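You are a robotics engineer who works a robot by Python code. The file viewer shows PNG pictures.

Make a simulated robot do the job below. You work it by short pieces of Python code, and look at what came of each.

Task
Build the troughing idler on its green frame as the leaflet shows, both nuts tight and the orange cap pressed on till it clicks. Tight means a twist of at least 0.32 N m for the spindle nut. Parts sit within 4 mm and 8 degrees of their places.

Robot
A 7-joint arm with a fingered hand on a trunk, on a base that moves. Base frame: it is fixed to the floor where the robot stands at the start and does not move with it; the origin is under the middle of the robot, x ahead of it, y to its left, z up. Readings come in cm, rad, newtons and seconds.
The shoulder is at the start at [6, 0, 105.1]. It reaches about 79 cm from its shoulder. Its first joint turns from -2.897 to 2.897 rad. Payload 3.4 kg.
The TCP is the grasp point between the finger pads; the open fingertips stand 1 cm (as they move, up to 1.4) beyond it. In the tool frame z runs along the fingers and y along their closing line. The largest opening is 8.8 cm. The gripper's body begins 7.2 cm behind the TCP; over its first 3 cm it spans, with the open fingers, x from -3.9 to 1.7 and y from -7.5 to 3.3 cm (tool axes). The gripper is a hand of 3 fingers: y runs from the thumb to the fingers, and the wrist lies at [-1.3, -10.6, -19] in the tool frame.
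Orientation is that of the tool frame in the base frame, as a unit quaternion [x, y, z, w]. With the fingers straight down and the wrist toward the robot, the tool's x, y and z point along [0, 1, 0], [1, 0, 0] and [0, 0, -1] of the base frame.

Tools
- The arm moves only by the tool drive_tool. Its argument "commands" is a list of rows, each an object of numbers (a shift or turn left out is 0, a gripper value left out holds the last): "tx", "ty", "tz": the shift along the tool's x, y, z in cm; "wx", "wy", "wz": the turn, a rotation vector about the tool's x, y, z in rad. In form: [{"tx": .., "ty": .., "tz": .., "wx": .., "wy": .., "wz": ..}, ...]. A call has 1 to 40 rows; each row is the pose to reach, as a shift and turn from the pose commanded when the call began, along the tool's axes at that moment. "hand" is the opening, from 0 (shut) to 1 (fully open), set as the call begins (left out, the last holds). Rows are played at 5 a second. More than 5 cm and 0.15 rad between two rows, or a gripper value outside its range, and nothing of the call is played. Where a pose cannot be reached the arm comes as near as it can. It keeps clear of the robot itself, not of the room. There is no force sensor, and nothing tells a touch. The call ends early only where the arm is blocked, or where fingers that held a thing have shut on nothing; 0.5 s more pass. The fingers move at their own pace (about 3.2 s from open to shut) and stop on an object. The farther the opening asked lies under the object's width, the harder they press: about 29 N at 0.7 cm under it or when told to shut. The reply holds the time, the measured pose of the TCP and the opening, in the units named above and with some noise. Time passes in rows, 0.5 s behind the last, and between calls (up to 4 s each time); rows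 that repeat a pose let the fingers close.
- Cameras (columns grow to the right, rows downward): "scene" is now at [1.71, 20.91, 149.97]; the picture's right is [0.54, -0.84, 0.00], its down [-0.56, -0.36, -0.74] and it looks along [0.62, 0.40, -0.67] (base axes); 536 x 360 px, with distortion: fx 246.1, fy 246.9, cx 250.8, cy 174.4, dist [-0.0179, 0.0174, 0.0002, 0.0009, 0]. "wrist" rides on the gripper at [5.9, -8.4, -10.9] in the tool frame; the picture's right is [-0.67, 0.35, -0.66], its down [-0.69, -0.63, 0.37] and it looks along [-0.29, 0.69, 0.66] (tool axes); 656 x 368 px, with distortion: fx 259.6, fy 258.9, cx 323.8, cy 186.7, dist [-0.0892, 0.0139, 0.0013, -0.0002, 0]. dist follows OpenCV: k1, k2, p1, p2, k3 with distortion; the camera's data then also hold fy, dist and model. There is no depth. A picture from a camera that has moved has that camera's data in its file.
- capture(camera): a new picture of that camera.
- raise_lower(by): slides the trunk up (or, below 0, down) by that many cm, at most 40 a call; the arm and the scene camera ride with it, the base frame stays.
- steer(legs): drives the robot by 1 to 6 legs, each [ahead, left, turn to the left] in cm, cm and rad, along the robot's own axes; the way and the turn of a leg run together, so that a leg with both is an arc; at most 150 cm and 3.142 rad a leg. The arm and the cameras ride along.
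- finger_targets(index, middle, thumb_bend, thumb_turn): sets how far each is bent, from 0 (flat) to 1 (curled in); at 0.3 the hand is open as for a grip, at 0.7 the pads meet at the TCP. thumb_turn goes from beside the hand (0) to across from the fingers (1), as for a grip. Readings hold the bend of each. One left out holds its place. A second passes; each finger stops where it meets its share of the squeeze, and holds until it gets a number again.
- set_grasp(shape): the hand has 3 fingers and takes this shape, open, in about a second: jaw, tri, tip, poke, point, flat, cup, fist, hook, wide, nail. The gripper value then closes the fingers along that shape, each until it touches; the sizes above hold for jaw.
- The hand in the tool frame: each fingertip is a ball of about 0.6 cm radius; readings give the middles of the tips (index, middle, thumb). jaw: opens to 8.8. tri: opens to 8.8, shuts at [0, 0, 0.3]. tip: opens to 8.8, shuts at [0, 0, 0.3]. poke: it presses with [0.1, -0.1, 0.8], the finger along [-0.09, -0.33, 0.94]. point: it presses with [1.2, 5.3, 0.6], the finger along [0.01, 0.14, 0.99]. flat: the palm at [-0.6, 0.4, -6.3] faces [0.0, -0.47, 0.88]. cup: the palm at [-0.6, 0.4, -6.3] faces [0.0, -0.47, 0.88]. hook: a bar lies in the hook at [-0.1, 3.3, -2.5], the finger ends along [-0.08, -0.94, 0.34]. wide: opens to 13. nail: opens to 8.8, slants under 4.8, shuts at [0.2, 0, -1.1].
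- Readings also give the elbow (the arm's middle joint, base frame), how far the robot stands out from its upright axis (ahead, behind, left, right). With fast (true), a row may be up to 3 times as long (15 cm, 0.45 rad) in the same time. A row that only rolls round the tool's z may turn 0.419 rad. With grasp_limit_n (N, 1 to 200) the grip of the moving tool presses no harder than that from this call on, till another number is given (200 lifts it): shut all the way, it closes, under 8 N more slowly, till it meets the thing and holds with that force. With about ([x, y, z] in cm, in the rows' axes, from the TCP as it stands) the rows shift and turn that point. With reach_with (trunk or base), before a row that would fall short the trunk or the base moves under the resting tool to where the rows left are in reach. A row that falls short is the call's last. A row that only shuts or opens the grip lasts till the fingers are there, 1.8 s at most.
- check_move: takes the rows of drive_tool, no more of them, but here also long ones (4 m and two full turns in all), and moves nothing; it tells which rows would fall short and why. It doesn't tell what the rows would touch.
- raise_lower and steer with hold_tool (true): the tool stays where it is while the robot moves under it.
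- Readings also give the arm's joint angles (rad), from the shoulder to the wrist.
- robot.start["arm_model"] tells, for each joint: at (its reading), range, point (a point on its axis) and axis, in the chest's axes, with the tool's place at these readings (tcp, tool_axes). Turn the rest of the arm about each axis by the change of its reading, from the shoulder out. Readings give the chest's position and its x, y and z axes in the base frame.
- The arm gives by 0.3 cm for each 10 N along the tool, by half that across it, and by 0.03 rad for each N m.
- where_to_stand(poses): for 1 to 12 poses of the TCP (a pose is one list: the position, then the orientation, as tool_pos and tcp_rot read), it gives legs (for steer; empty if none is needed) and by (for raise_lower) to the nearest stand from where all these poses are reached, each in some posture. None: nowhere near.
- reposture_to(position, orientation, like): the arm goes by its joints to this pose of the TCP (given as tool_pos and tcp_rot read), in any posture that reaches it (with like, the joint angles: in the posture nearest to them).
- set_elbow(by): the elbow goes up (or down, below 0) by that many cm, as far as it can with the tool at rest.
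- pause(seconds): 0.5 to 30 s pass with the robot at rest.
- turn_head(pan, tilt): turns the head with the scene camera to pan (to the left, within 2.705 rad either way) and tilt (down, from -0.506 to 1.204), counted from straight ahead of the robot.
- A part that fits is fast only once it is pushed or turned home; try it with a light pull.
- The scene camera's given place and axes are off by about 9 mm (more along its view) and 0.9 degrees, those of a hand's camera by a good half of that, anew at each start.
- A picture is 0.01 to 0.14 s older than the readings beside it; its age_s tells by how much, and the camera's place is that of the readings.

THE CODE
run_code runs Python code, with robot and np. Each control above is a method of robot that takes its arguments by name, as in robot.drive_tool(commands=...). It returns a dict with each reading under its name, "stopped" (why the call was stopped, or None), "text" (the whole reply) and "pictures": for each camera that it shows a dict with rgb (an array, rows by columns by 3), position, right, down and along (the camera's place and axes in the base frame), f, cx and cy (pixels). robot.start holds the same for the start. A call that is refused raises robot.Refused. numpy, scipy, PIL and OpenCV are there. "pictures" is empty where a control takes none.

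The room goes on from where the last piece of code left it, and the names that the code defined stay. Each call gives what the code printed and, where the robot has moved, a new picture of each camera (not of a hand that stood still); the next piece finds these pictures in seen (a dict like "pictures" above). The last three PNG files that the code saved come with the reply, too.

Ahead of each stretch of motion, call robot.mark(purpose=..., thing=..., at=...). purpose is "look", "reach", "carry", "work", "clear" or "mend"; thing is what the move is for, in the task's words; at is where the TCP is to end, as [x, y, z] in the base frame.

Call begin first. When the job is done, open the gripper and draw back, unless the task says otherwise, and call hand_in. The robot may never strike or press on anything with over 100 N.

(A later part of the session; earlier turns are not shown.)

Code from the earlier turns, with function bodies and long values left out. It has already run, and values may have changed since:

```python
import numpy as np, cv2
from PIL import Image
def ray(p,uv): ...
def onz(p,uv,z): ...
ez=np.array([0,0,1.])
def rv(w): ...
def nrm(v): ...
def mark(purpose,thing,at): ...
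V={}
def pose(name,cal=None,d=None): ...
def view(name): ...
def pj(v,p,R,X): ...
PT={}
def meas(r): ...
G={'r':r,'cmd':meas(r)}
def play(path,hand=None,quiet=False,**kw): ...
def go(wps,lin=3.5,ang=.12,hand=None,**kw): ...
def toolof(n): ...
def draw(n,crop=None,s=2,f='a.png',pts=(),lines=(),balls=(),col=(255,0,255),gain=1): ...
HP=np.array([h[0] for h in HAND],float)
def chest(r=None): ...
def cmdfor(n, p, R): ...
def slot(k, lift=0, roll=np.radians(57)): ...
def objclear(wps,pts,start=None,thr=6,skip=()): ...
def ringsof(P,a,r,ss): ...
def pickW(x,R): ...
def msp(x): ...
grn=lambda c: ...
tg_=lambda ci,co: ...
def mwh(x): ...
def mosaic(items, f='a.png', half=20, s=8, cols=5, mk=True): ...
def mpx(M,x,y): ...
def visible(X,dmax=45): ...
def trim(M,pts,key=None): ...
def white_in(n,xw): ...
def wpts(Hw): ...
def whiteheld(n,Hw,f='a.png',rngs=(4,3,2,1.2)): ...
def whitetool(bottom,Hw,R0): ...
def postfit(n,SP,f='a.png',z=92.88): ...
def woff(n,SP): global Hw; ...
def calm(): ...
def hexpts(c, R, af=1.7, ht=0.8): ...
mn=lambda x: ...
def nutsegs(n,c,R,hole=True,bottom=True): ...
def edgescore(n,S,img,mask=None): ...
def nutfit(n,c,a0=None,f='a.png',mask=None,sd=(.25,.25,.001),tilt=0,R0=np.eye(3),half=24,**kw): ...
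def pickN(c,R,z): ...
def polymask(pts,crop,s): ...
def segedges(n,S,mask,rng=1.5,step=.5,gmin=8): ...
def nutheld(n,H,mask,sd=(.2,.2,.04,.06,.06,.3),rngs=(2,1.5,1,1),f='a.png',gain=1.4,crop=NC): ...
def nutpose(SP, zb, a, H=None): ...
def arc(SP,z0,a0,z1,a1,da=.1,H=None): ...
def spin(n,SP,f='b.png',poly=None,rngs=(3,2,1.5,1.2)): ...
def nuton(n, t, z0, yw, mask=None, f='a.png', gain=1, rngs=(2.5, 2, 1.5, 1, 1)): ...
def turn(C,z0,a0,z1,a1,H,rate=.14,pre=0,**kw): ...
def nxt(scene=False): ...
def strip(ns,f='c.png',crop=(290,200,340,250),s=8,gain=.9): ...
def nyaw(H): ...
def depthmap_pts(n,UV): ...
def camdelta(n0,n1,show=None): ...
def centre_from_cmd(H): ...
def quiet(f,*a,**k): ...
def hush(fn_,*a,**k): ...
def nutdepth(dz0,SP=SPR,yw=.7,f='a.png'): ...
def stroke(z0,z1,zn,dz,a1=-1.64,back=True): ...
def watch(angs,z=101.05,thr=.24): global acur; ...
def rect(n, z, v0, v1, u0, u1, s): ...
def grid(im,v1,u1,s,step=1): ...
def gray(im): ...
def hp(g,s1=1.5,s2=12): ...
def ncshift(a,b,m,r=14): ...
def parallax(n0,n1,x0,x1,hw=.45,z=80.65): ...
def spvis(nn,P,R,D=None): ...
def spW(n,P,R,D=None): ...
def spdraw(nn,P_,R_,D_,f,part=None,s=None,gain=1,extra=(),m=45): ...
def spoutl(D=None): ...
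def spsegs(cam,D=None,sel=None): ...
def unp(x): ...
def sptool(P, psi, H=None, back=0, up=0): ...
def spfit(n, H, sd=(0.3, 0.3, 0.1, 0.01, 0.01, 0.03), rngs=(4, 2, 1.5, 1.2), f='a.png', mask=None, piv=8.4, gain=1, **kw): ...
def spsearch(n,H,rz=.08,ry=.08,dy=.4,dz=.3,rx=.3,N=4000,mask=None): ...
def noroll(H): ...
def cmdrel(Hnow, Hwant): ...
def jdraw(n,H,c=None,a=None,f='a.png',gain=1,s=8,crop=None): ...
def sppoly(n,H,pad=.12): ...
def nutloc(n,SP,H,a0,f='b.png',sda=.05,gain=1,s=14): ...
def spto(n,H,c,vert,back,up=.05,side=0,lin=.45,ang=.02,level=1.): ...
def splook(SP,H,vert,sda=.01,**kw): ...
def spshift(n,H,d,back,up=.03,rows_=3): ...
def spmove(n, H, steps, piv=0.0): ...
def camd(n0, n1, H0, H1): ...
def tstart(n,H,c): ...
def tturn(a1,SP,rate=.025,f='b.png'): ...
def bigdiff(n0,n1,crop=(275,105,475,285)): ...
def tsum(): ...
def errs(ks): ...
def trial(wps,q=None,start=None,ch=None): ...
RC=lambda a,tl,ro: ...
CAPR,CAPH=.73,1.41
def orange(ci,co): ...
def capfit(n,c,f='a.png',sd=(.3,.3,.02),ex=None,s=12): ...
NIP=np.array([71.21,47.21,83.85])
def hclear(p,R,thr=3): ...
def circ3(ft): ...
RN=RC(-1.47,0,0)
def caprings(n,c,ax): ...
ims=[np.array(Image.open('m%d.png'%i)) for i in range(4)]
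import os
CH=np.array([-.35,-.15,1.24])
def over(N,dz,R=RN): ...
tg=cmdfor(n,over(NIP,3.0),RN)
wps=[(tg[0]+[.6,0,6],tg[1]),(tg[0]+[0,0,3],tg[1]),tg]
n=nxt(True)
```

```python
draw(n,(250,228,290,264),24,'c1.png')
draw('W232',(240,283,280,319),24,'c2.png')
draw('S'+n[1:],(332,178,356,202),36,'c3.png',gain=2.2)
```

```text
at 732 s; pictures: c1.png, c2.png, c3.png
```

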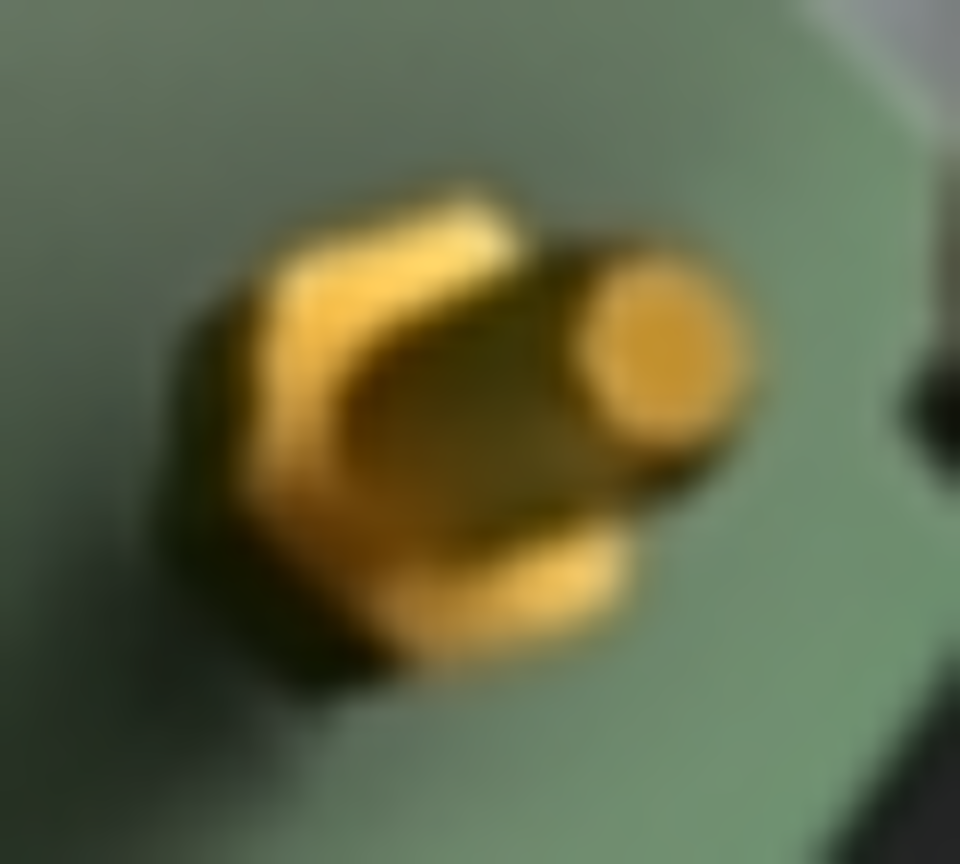

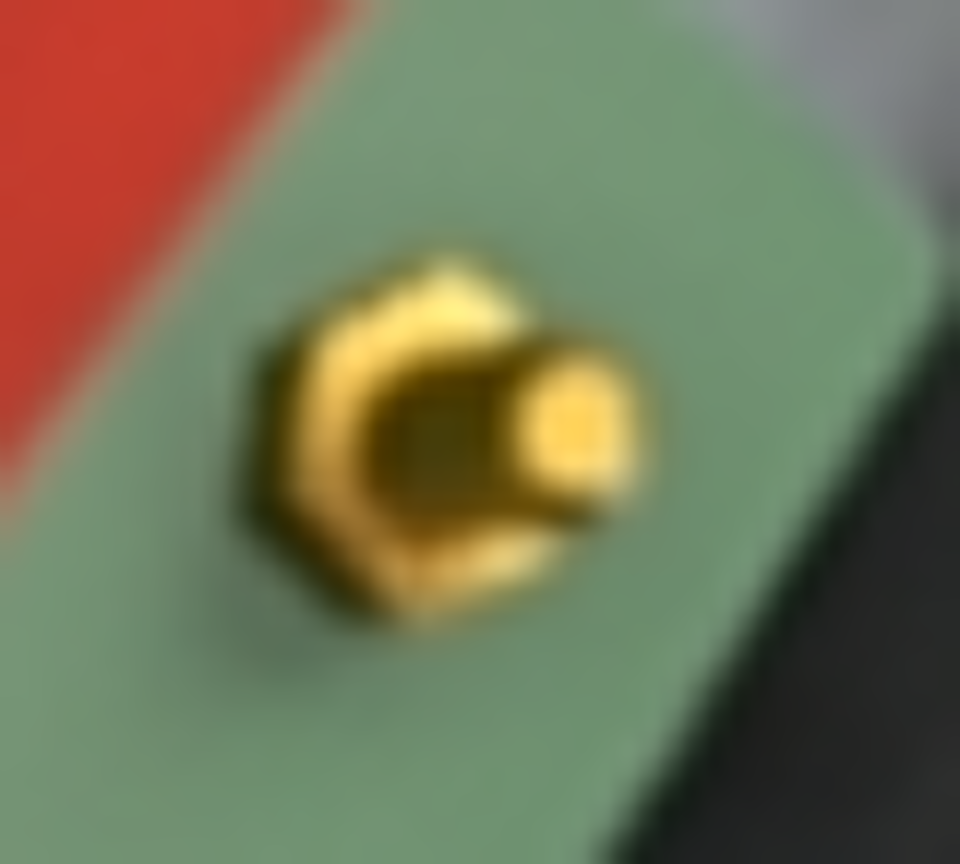

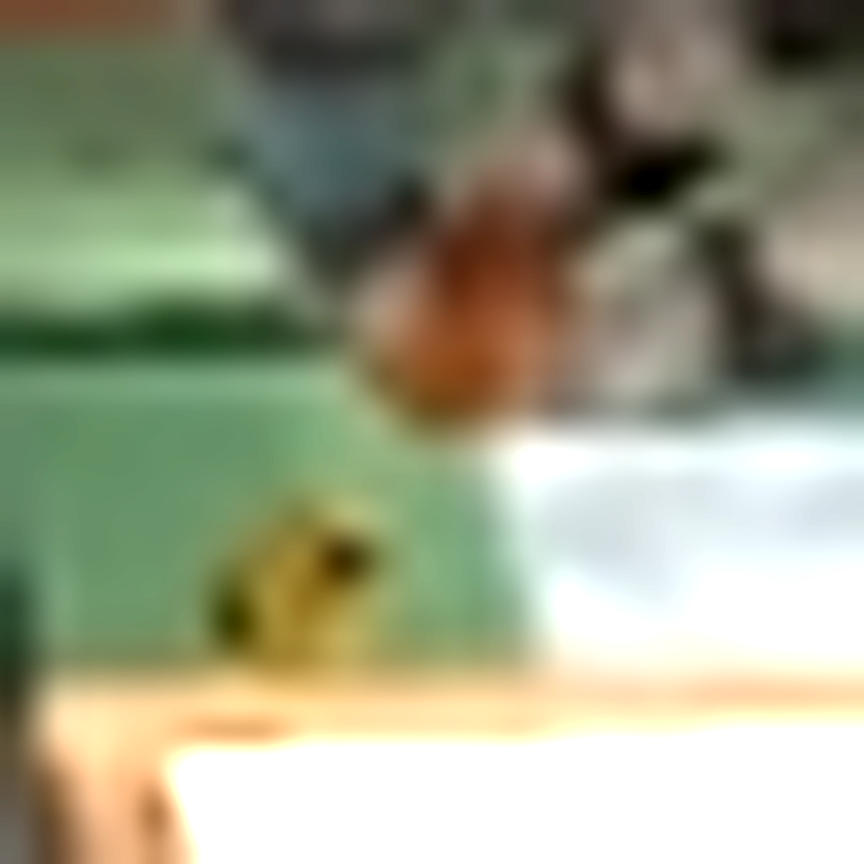

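```python
UVN={'W232':(263.56,300.23),'W233':(277.15,242.19)}
def trin(uvs):
    A=np.zeros((3,3));b=np.zeros(3)
    for m,uv in uvs.items():
        o,d=ray(view(m),uv);d=nrm(d);M=np.eye(3)-np.outer(d,d);A+=M;b+=M@o
    X=np.linalg.solve(A,b);print('res',[np.round(pj(V[m],*pose(m),X)[0]-uv,2) for m,uv in uvs.items()]);return X
X=trin(UVN);pt,Rt=toolof(n);print(X,Rt.T@(X-pt))
for z in(83.7,83.85,84.0):
    X=onz(view(n),UVN[n],z);print(z,X,Rt.T@(X-pt))
    s='S'+n[1:];a=pj(V[s],*pose(s),np.array([X,pt+Rt@CH,pt+Rt@(CH-[0,0,CAPH])]));print('   scene',a[0],(a[1]-a[0])*36+[345,558],(a[2]-a[0])*36+[345,558])
X=onz(view(n),UVN[n],83.85)
# overlay in the scene, shifted so that the tip matches
s='S'+n[1:];Xs=onz(view(s),(341.1,193.0),83.85);dS=Xs-X
draw(s,(332,178,356,202),36,'c3.png',gain=2.2,lines=[r_+dS for r_ in caprings(n,CH,[0,0,1])]+ringsof(Xs,ez,.4,[-.1,-1.2])+ringsof(Xs,ez,.75,[-1.2,-1.65]))
draw(n,(250,228,290,264),24,'c1.png',lines=ringsof(X,ez,.4,[-.15,-1.2])+ringsof(X,ez,.3,[0])+ringsof(X,ez,.7,[-1.2,-1.65]))
print([ (m,np.round(meas(V[m]['r'])[0],2),np.round(toolof(m)[0],2),np.round(V[m]['cmd'][0],2)) for m in('W227','W228','W229','W230','W231','W232','W233')])
print(onz(view(n),(220+228/8-.5,190+845/8-.5),80.05),onz(view(n),(220+346/8-.5,190+826/8-.5),82.2))
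```

```text
res [array([-0.39, -0.05]), array([0.58, 0.1 ])]
[71.502 47.571 84.803] [-0.087 -0.563  3.231]
83.7 [71.197 46.938 83.7  ] [-0.456  0.039  4.331]
   scene [341.937 192.656] [432.574 373.201] [485.313 288.617]
83.85 [71.243 47.028 83.85 ] [-0.401 -0.046  4.182]
   scene [341.788 192.312] [437.964 385.575] [490.703 300.99 ]
84.0 [71.29  47.117 84.   ] [-0.346 -0.131  4.032]
   scene [341.637 191.968] [443.366 397.978] [496.105 313.394]
[('W227', array([96.82, 14.96, 85.38]), array([96.99, 14.82, 85.25]), array([97.03, 14.86, 85.3 ])), ('W228', array([96.95, 14.56, 82.72]), array([96.94, 14.41, 82.81]), array([96.94, 14.46, 82.74])), ('W229', array([96.9 , 14.28, 81.16]), array([96.96, 14.35, 81.3 ]), array([96.88, 14.36, 81.22])), ('W230', array([96.89, 14.26, 81.18]), array([96.96, 14.33, 81.31]), array([96.88, 14.36, 81.22])), ('W231', array([100.88,  47.28,  97.62]), array([101.05,  47.29,  97.63]), array([101. ,  47.4,  97.5])), ('W232', array([76.93, 47.43, 97.6 ]), array([77.02, 47.36, 97.67]), array([76.93, 47.43, 97.6 ])), ('W233', array([71.39, 47.22, 88.04]), array([71.64, 47.01, 88.03]), array([71.48, 47.16, 88.02]))]
[69.42  49.588 80.05 ] [69.405 49.552 82.2  ]
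at 732 s; pictures: c3.png, c1.png
```

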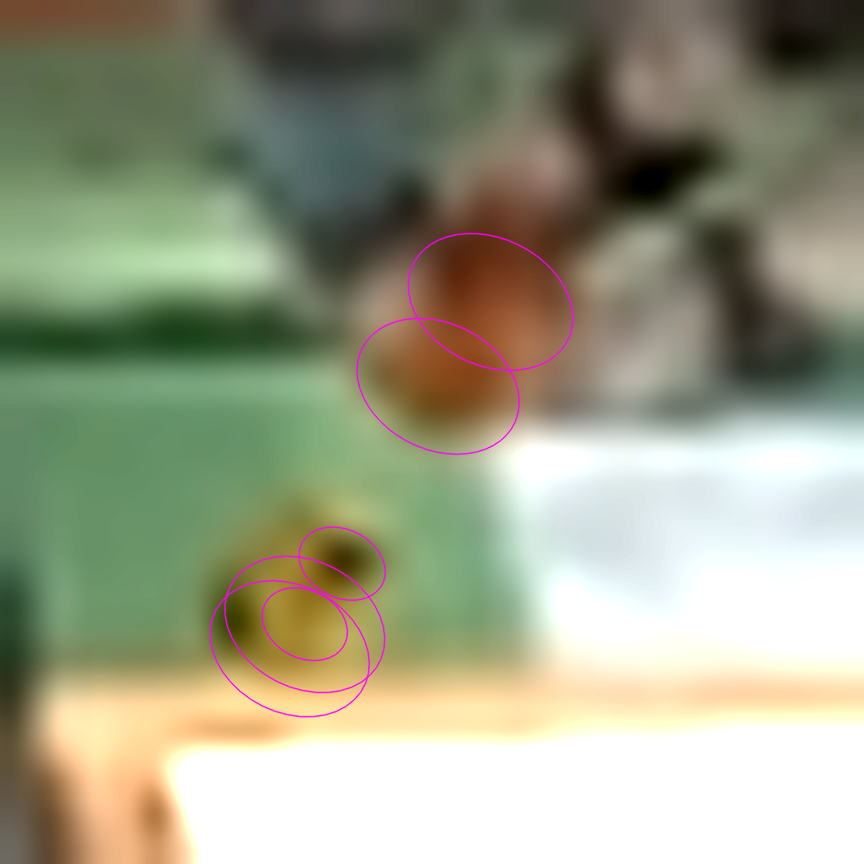

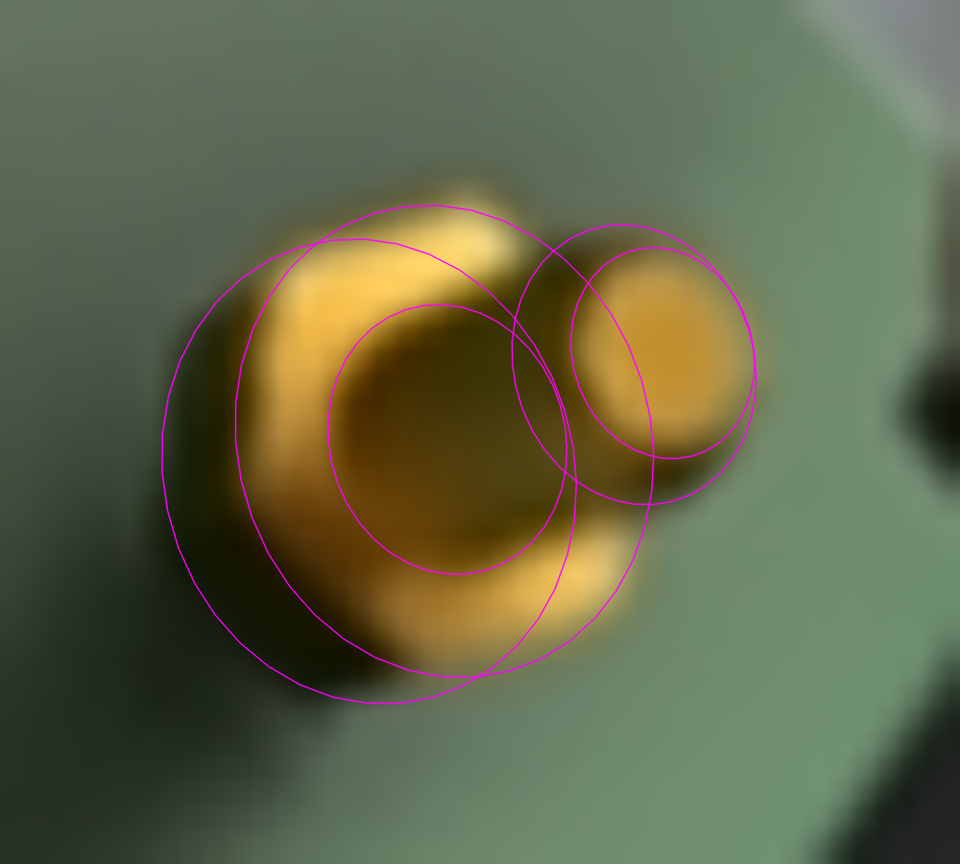

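```python
p,R=G['cmd'];tg=(p+R@np.array([-.04,.08,2.6]),R)
trial([tg,(tg[0]-[0,0,2.0],R)],ch=chest())
go([tg],.8,.05);n0=n
n=nxt(True);print(G['r']['fingertips'],circ3(G['r']['fingertips']));print(toolof(n))
xm,xc=camd(n0,n,None,None)
NH0=np.array([-.401,-.046,4.182]);NH=rv(xm[3:]).T@(NH0-xm[:3]);print('nipple in hand',NH)
def nipl(n,NH):
    pt,Rt=toolof(n);X=pt+Rt@NH
    return ringsof(X,ez,.4,[-.15,-1.2])+ringsof(X,ez,.3,[0])+ringsof(X,ez,.7,[-1.2,-1.65])
draw(n,(0,0,656,368),2,'c1.png')
draw(n,(255,190,345,280),10,'c2.png',gain=1.3,lines=caprings(n,CH,[0,0,1])+nipl(n,NH))
draw('S'+n[1:],(332,178,356,202),36,'c3.png',gain=2.2)
```

```text
q [-0.76  1.34 -1.16  1.95  1.07  0.53  0.67] sw -1.17 q6min 0.53 dq 0.03 err 0.000 {'riser': (2.2, 'pip'), 'gusL': (4.3, 'pip'), 'beam': (1.8, 'ftip'), 'forks': (2.0, 'cam'), 'mid': (1.6, 'pip'), 'wingL': (1.6, 'cam')}
t 733.3 stop None p [71.49 47.03 85.42] err [ 0.04 -0.05 -0.  ] [0.002 0.005 0.003] open 0.69 q [-0.77  1.31 -1.2   1.96  1.03  0.56  0.66] chest [ 27.1  65.3 111.5]
[[0.44, 0.59, 0.21], [-0.87, 0.75, 0.29], [-0.01, -1.17, 0.22]] (array([-0.316, -0.154]), 1.0606867483158973)
(array([71.522, 46.904, 85.447]), array([[ 0.995,  0.102, -0.   ],
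       [ 0.102, -0.995,  0.003],
       [-0.   , -0.003, -1.   ]]))
  lag [ 0.09   0.005 -0.098] mrad [ 3.6  1.9 -0.3] sd [0.003 0.003 0.004] 106 med 1.57
nipple in hand [-0.454 -0.125  1.679]
at 733 s; pictures: scene, wrist, c1.png, c2.png, c3.png
```

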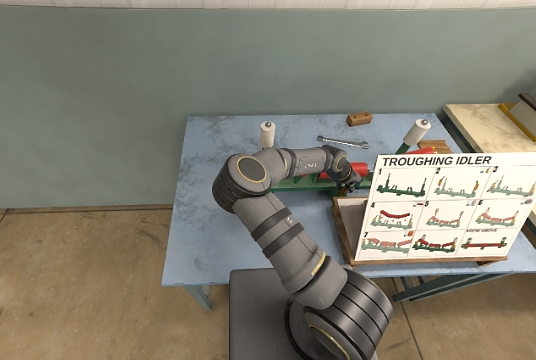

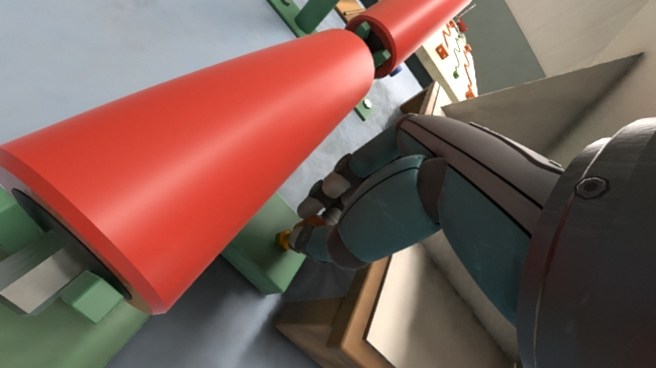

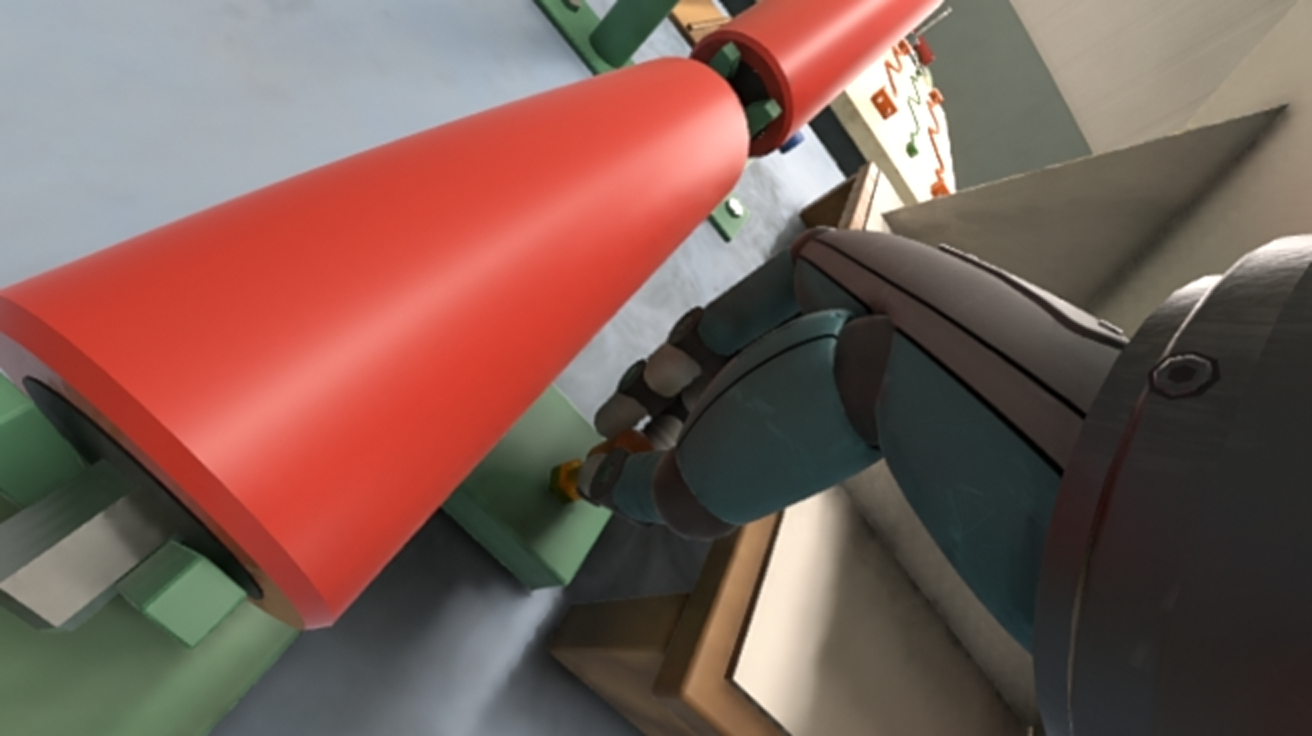

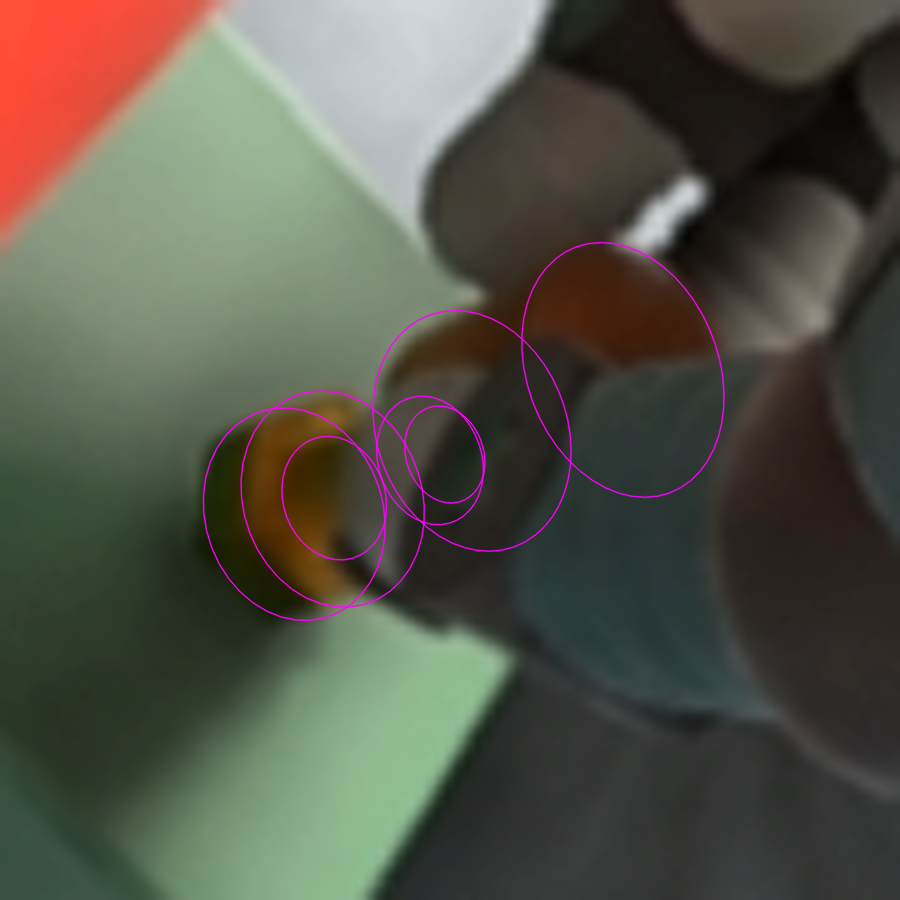

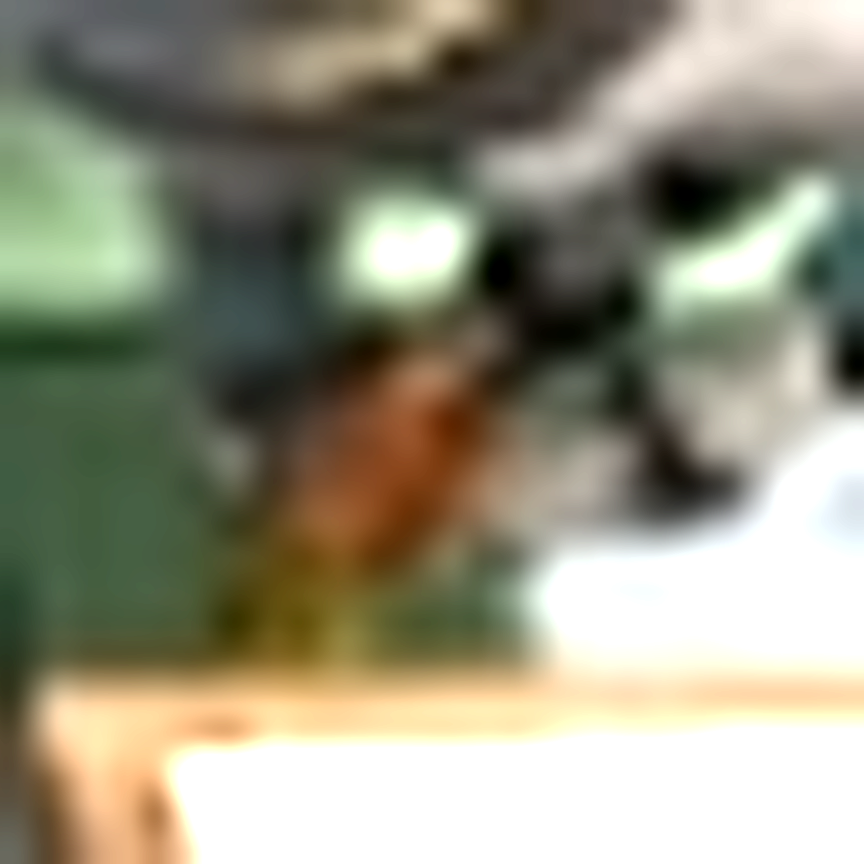

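```python
mark('work','orange cap',NIP+[.35,-.1,0])
p,R=G['cmd'];play([(p+R@np.array(d),R) for d in([-.05,.02,.25],[-.08,.02,.5],[-.09,.02,.75],[-.1,.02,1.])]);n0=n
def look(n0):
    global n,NH
    n=nxt(True);print(G['r']['fingertips'],circ3(G['r']['fingertips']));print(toolof(n)[0])
    xm,xc=camd(n0,n,None,None);NH=rv(xm[3:]).T@(NH-xm[:3]);print('nipple in hand',NH)
    draw(n0,(268,195,338,265),9,'m0.png',gain=1.5,lines=caprings(n0,CH,[0,0,1]));draw(n,(268,195,338,265),9,'m1.png',gain=1.5,lines=caprings(n,CH,[0,0,1])+nipl(n,NH)[3:])
    draw('S'+n0[1:],(331,181,352,202),30,'m2.png',gain=2.);draw('S'+n[1:],(331,181,352,202),30,'m3.png',gain=2.)
    ims=[np.array(Image.open('m%d.png'%i)) for i in range(4)]
    for i in range(4): os.remove('m%d.png'%i)
    Image.fromarray(np.vstack([np.hstack(ims[:2]),np.hstack(ims[2:])])).save('c1.png')
look(n0)
```

```text
t 734.6 stop None p [71.33 47.25 84.43] err [-0.02  0.2   0.01] [0.004 0.003 0.   ] open 0.65 q [-0.76  1.32 -1.18  1.96  1.05  0.55  0.66] chest [ 27.1  65.3 111.5]
[[0.45, 0.48, 0.31], [-0.87, 0.75, 0.29], [0.01, -1.33, 0.22]] (array([-0.392, -0.274]), 1.1300086989249551)
[71.453 47.135 84.534]
  lag [ 0.109 -0.076 -0.082] mrad [3.9 1.1 0.1] sd [0.003 0.002 0.005] 106 med 0.88
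nipple in hand [-0.464 -0.067  0.761]
at 735 s; pictures: scene, wrist, c1.png
```

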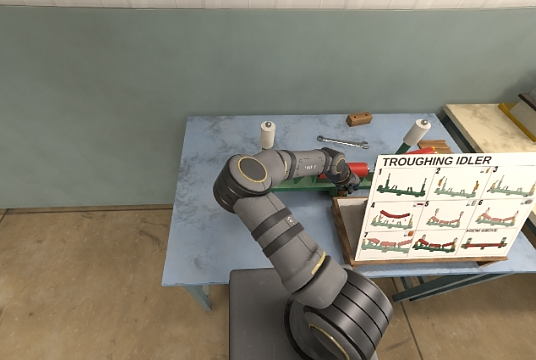

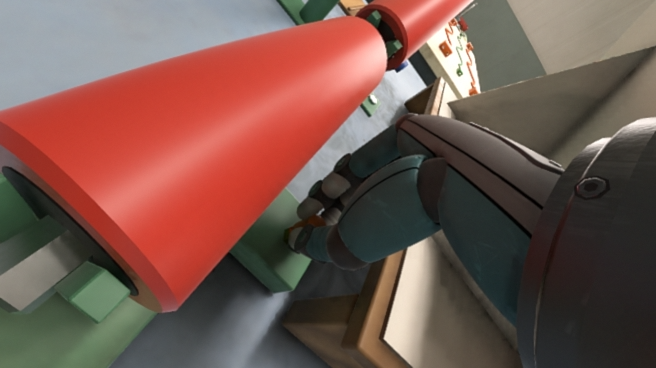

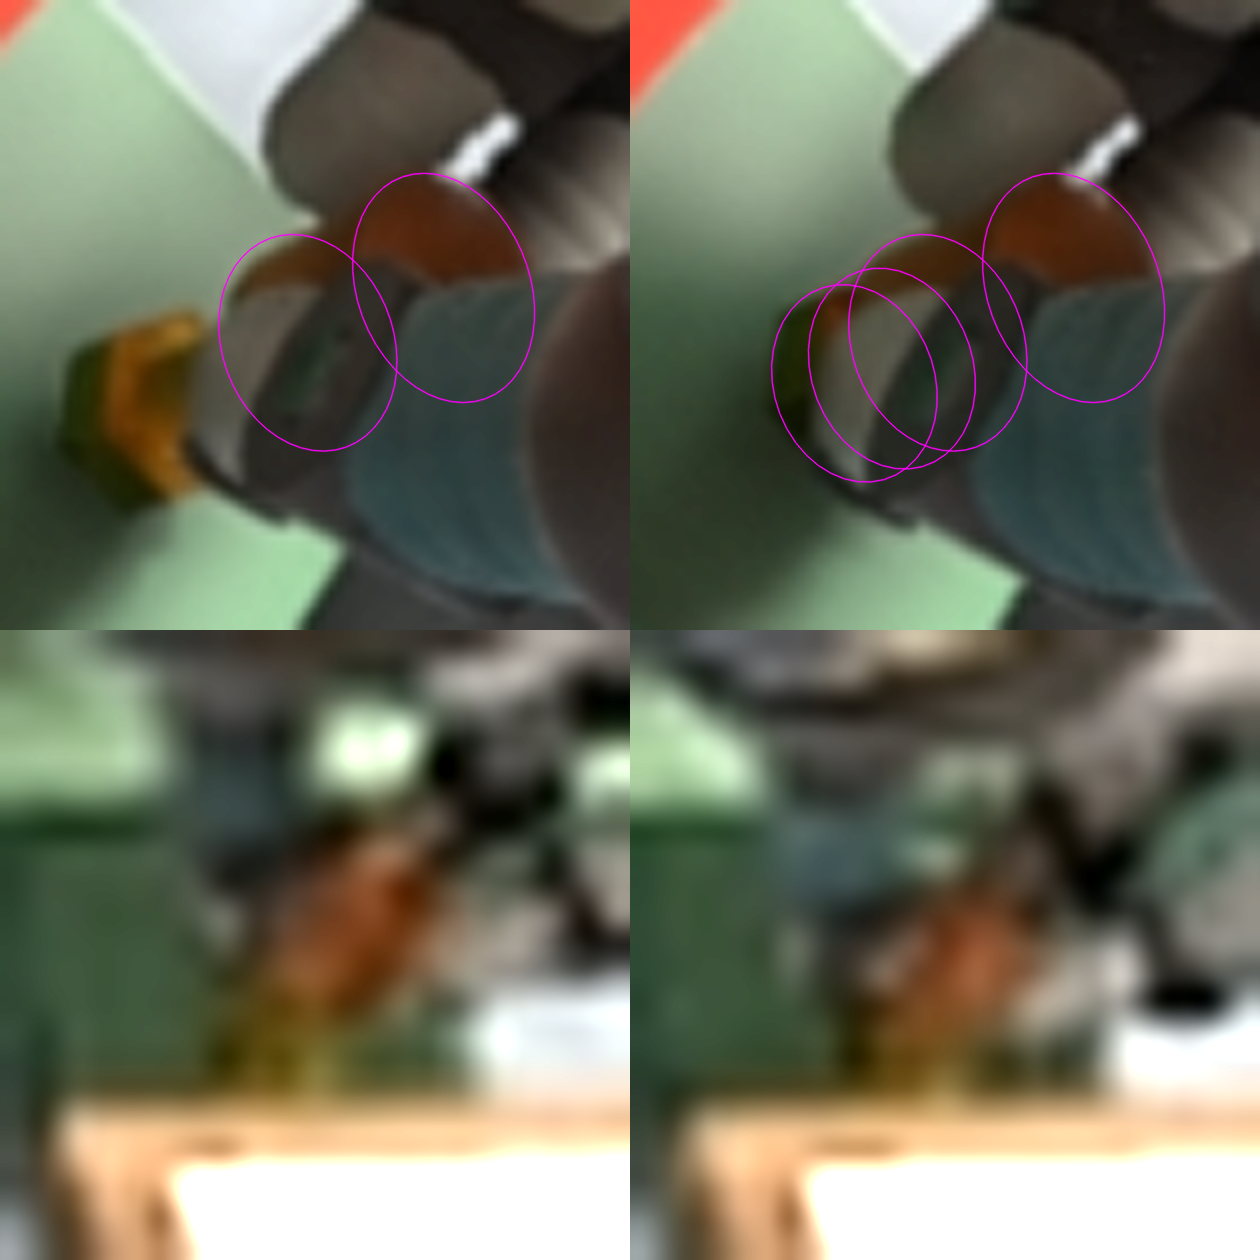

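```python
p,R=G['cmd'];play([(p+R@np.array(d),R) for d in([-.02,-.02,.15],[-.04,-.02,.35],[-.05,-.02,.55],[-.06,-.02,.75])],hand=0,grasp_limit_n=14);look(n)
```

```text
t 735.8 stop None p [71.55 46.97 83.97] err [ 0.26 -0.09  0.3 ] [ 0.002 -0.001  0.003] open 0.51 q [-0.75  1.33 -1.16  1.95  1.05  0.53  0.66] chest [ 27.   65.4 111.5]
[[0.52, 0.31, 0.19], [-0.96, 0.6, 0.34], [0.15, -1.22, 0.37]] (array([-0.365, -0.286]), 1.0669139645194343)
[71.598 46.88  83.997]
  lag [ 0.125  0.053 -0.301] mrad [-0.9  5.8 -1. ] sd [0.003 0.002 0.003] 86 med 0.52
nipple in hand [-0.531 -0.101  0.309]
at 736 s; pictures: scene, wrist, c1.png
```

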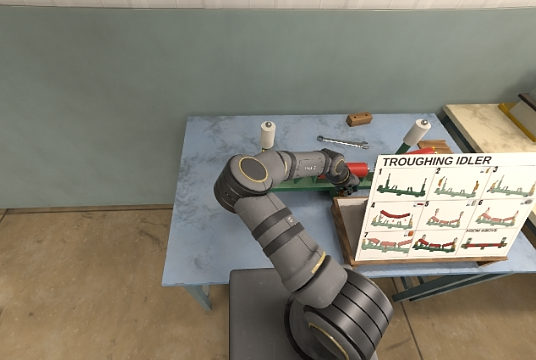

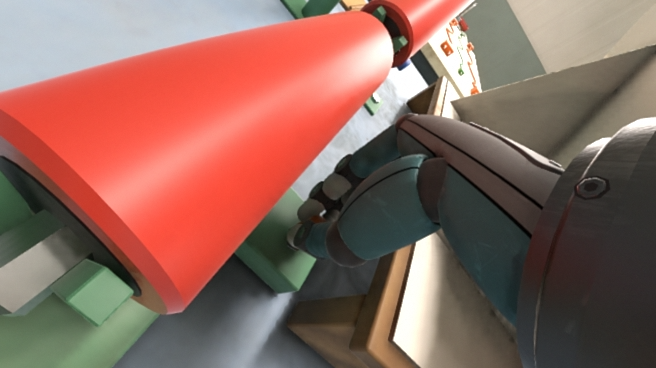

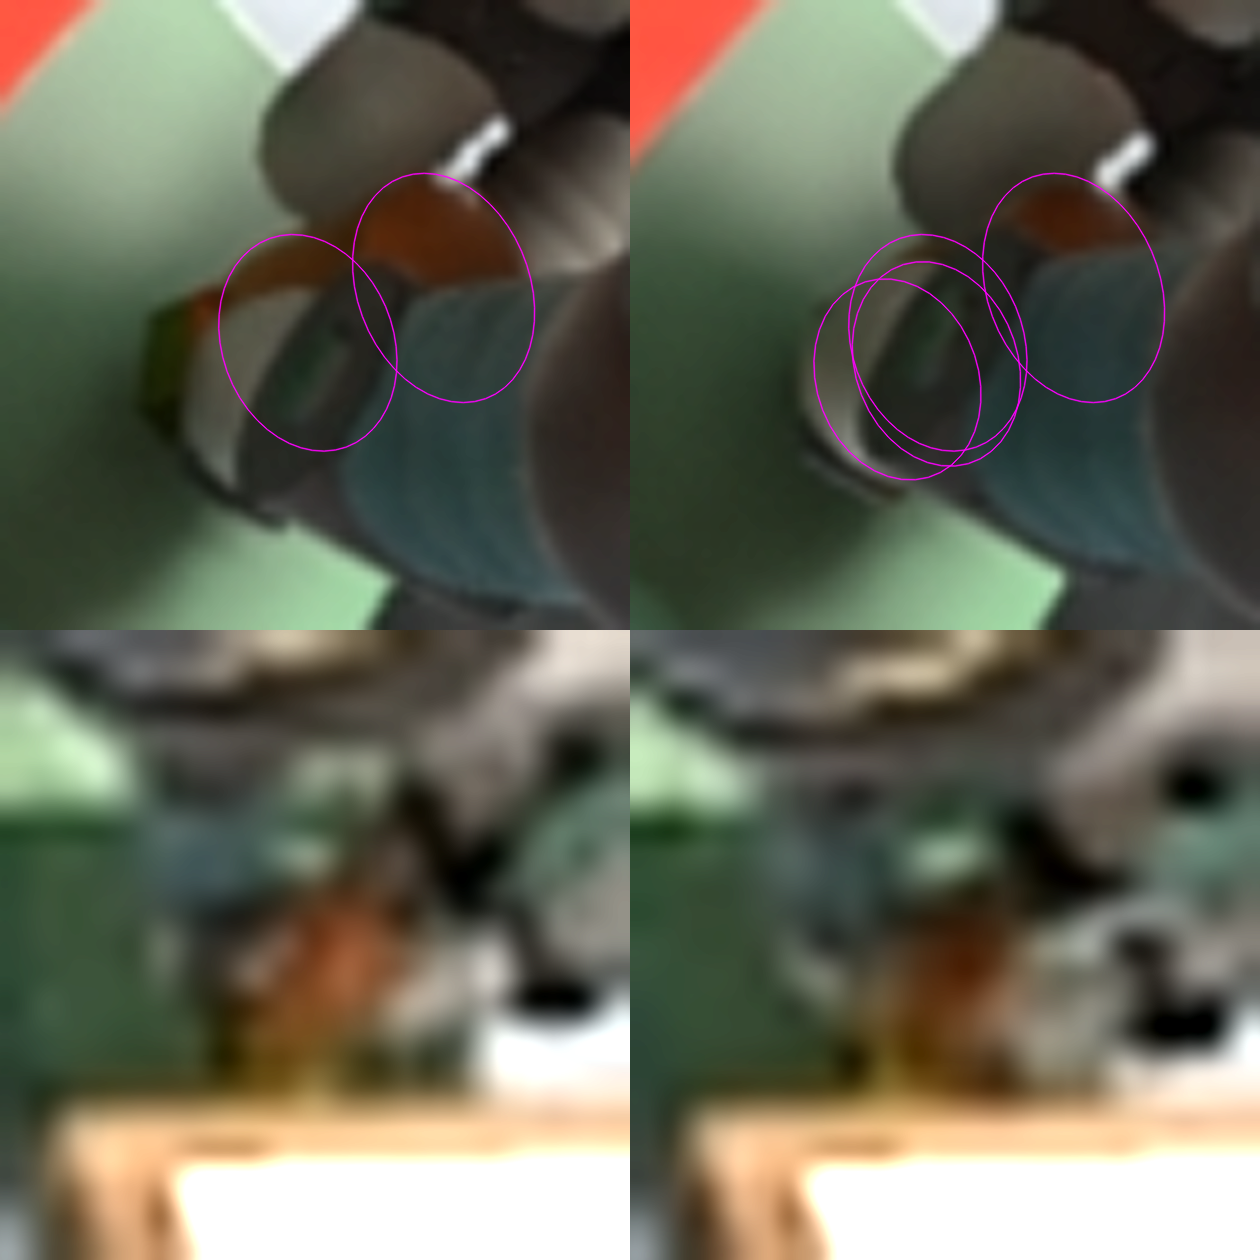

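```python
p,R=G['cmd'];play([(p+R@np.array(d),R) for d in([-.06,-.02,.15],[-.12,-.03,.32],[-.16,-.04,.5])]);look(n)
```

```text
t 736.7 stop None p [71.57 47.06 83.72] err [ 0.44 -0.03  0.55] [ 0.001 -0.005  0.   ] open 0.44 q [-0.75  1.33 -1.16  1.95  1.06  0.52  0.66] chest [ 27.1  65.5 111.5]
[[0.52, 0.31, 0.19], [-1.02, 0.42, 0.14], [0.15, -1.22, 0.37]] (array([-0.298, -0.302]), 1.021319882565656)
[71.568 47.071 83.728]
  lag [ 0.143  0.012 -0.337] mrad [-1.2  2.7 -0.5] sd [0.003 0.002 0.004] 80 med 0.36
nipple in hand [-0.515 -0.073  0.145]
at 737 s; pictures: scene, wrist, c1.png
```

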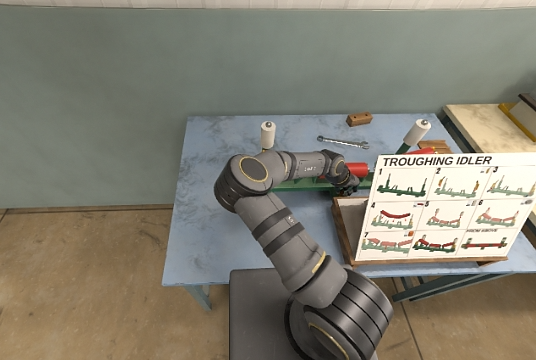

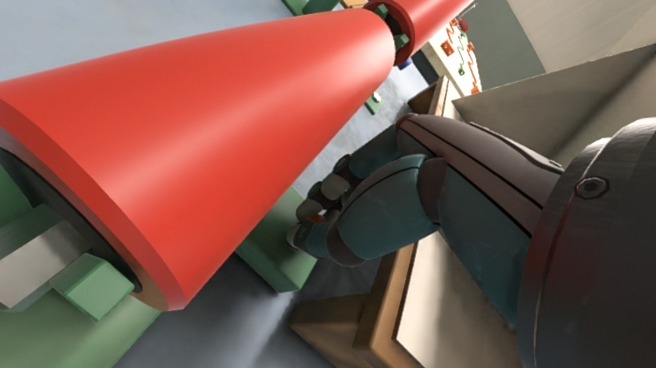

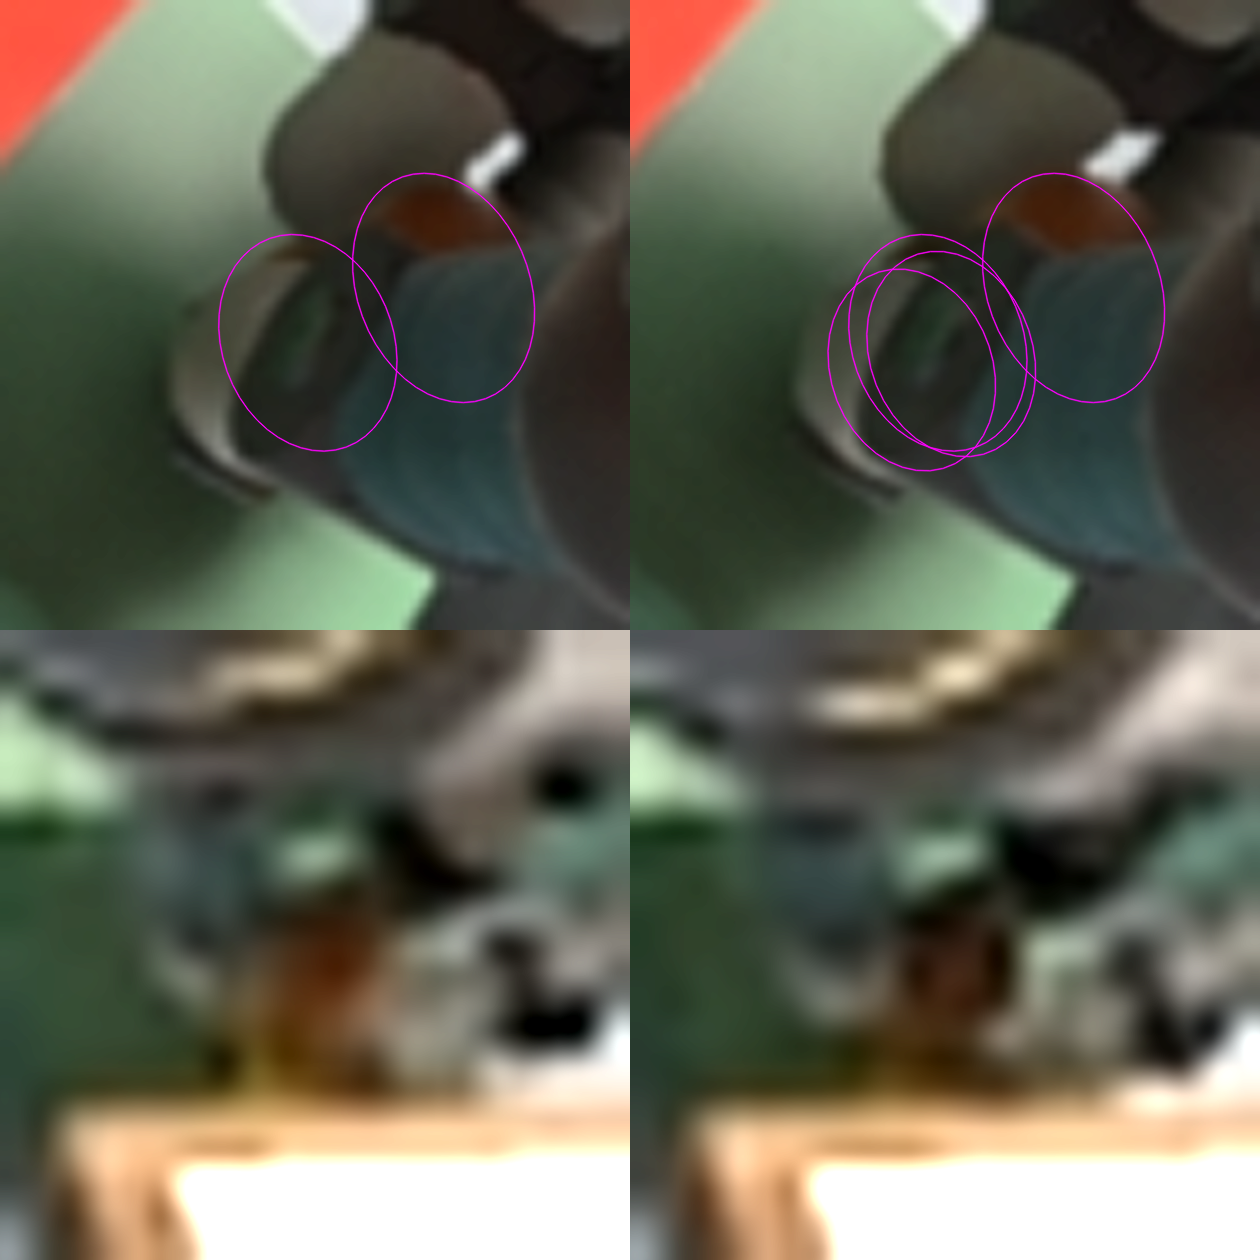

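```python
pt,Rt=toolof(n)
draw('S'+n[1:],(270,130,380,215),9,'c2.png',gain=1.3,balls=[(pt+Rt@HP[-1],2.2)])
draw('S231',(310,80,390,170),10,'c3.png',gain=1.3,balls=[(toolof('W231')[0]+toolof('W231')[1]@HP[-1],2.2)])
print(hclear(pt,Rt),pose(n)[0],slot(1,0,0))
```

```text
Traceback (most recent call last):
  File "code293", line 3, in <module>
    draw('S231',(310,80,390,170),10,'c3.png',gain=1.3,balls=[(toolof('W231')[0]+toolof('W231')[1]@HP[-1],2.2)])
    ~~~~^^^^^^^^^^^^^^^^^^^^^^^^^^^^^^^^^^^^^^^^^^^^^^^^^^^^^^^^^^^^^^^^^^^^^^^^^^^^^^^^^^^^^^^^^^^^^^^^^^^^^^^
  File "code15", line 11, in draw
    v=V[n];img=v['rgb'];crop=crop or (0,0,img.shape[1],img.shape[0]);x0,y0,x1,y1=crop
      ~^^^
KeyError: 'S231'
at 737 s; pictures: c2.png
```

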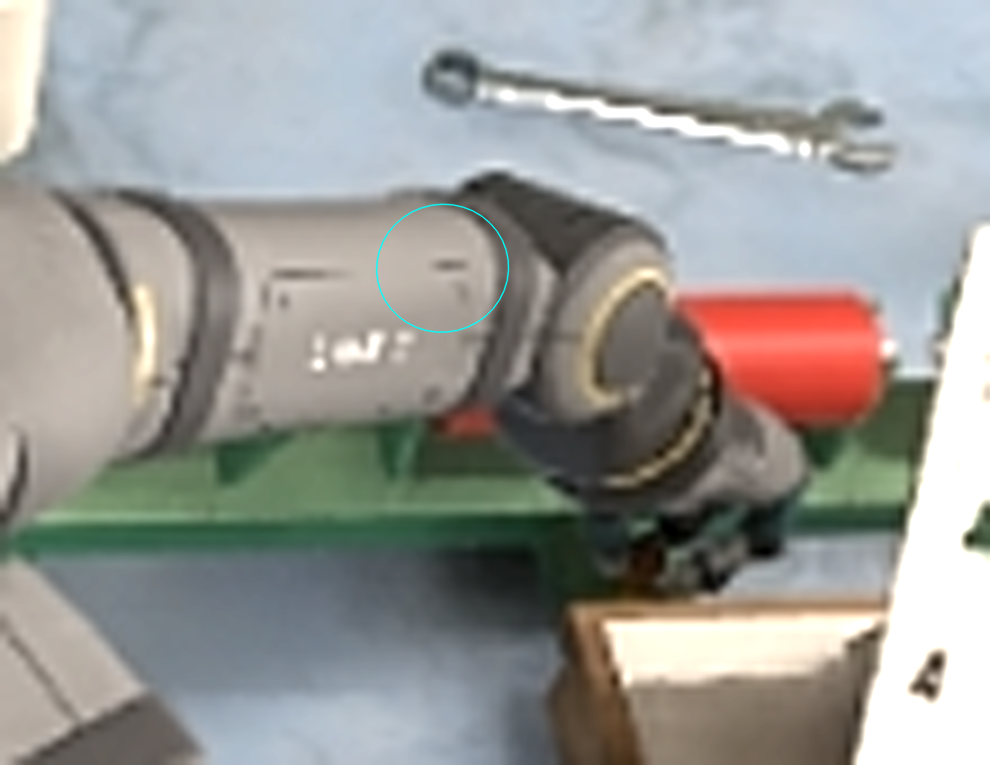

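```python
p,R=G['cmd'];play([(p+R@np.array(d),R) for d in([.1,.02,-.3],[.2,.04,-.6],[.28,.05,-.85])],hand=0,grasp_limit_n=6);look(n)
```

```text
t 737.9 stop None p [71.53 47.16 83.97] err [ 0.12  0.09 -0.05] [0.002 0.001 0.   ] open 0.56 q [-0.76  1.32 -1.16  1.95  1.05  0.54  0.67] chest [ 27.1  65.4 111.5]
[[0.52, 0.34, 0.28], [-0.93, 0.57, 0.27], [0.06, -1.34, 0.27]] (array([-0.33, -0.33]), 1.0821972237340751)
[71.58  47.06  83.992]
  lag [-0.261 -0.037  0.673] mrad [ 2.7 -3.7  1.3] sd [0.002 0.002 0.003] 90 med 0.39
nipple in hand [-0.532 -0.084  0.324]
at 738 s; pictures: scene, wrist, c1.png
```

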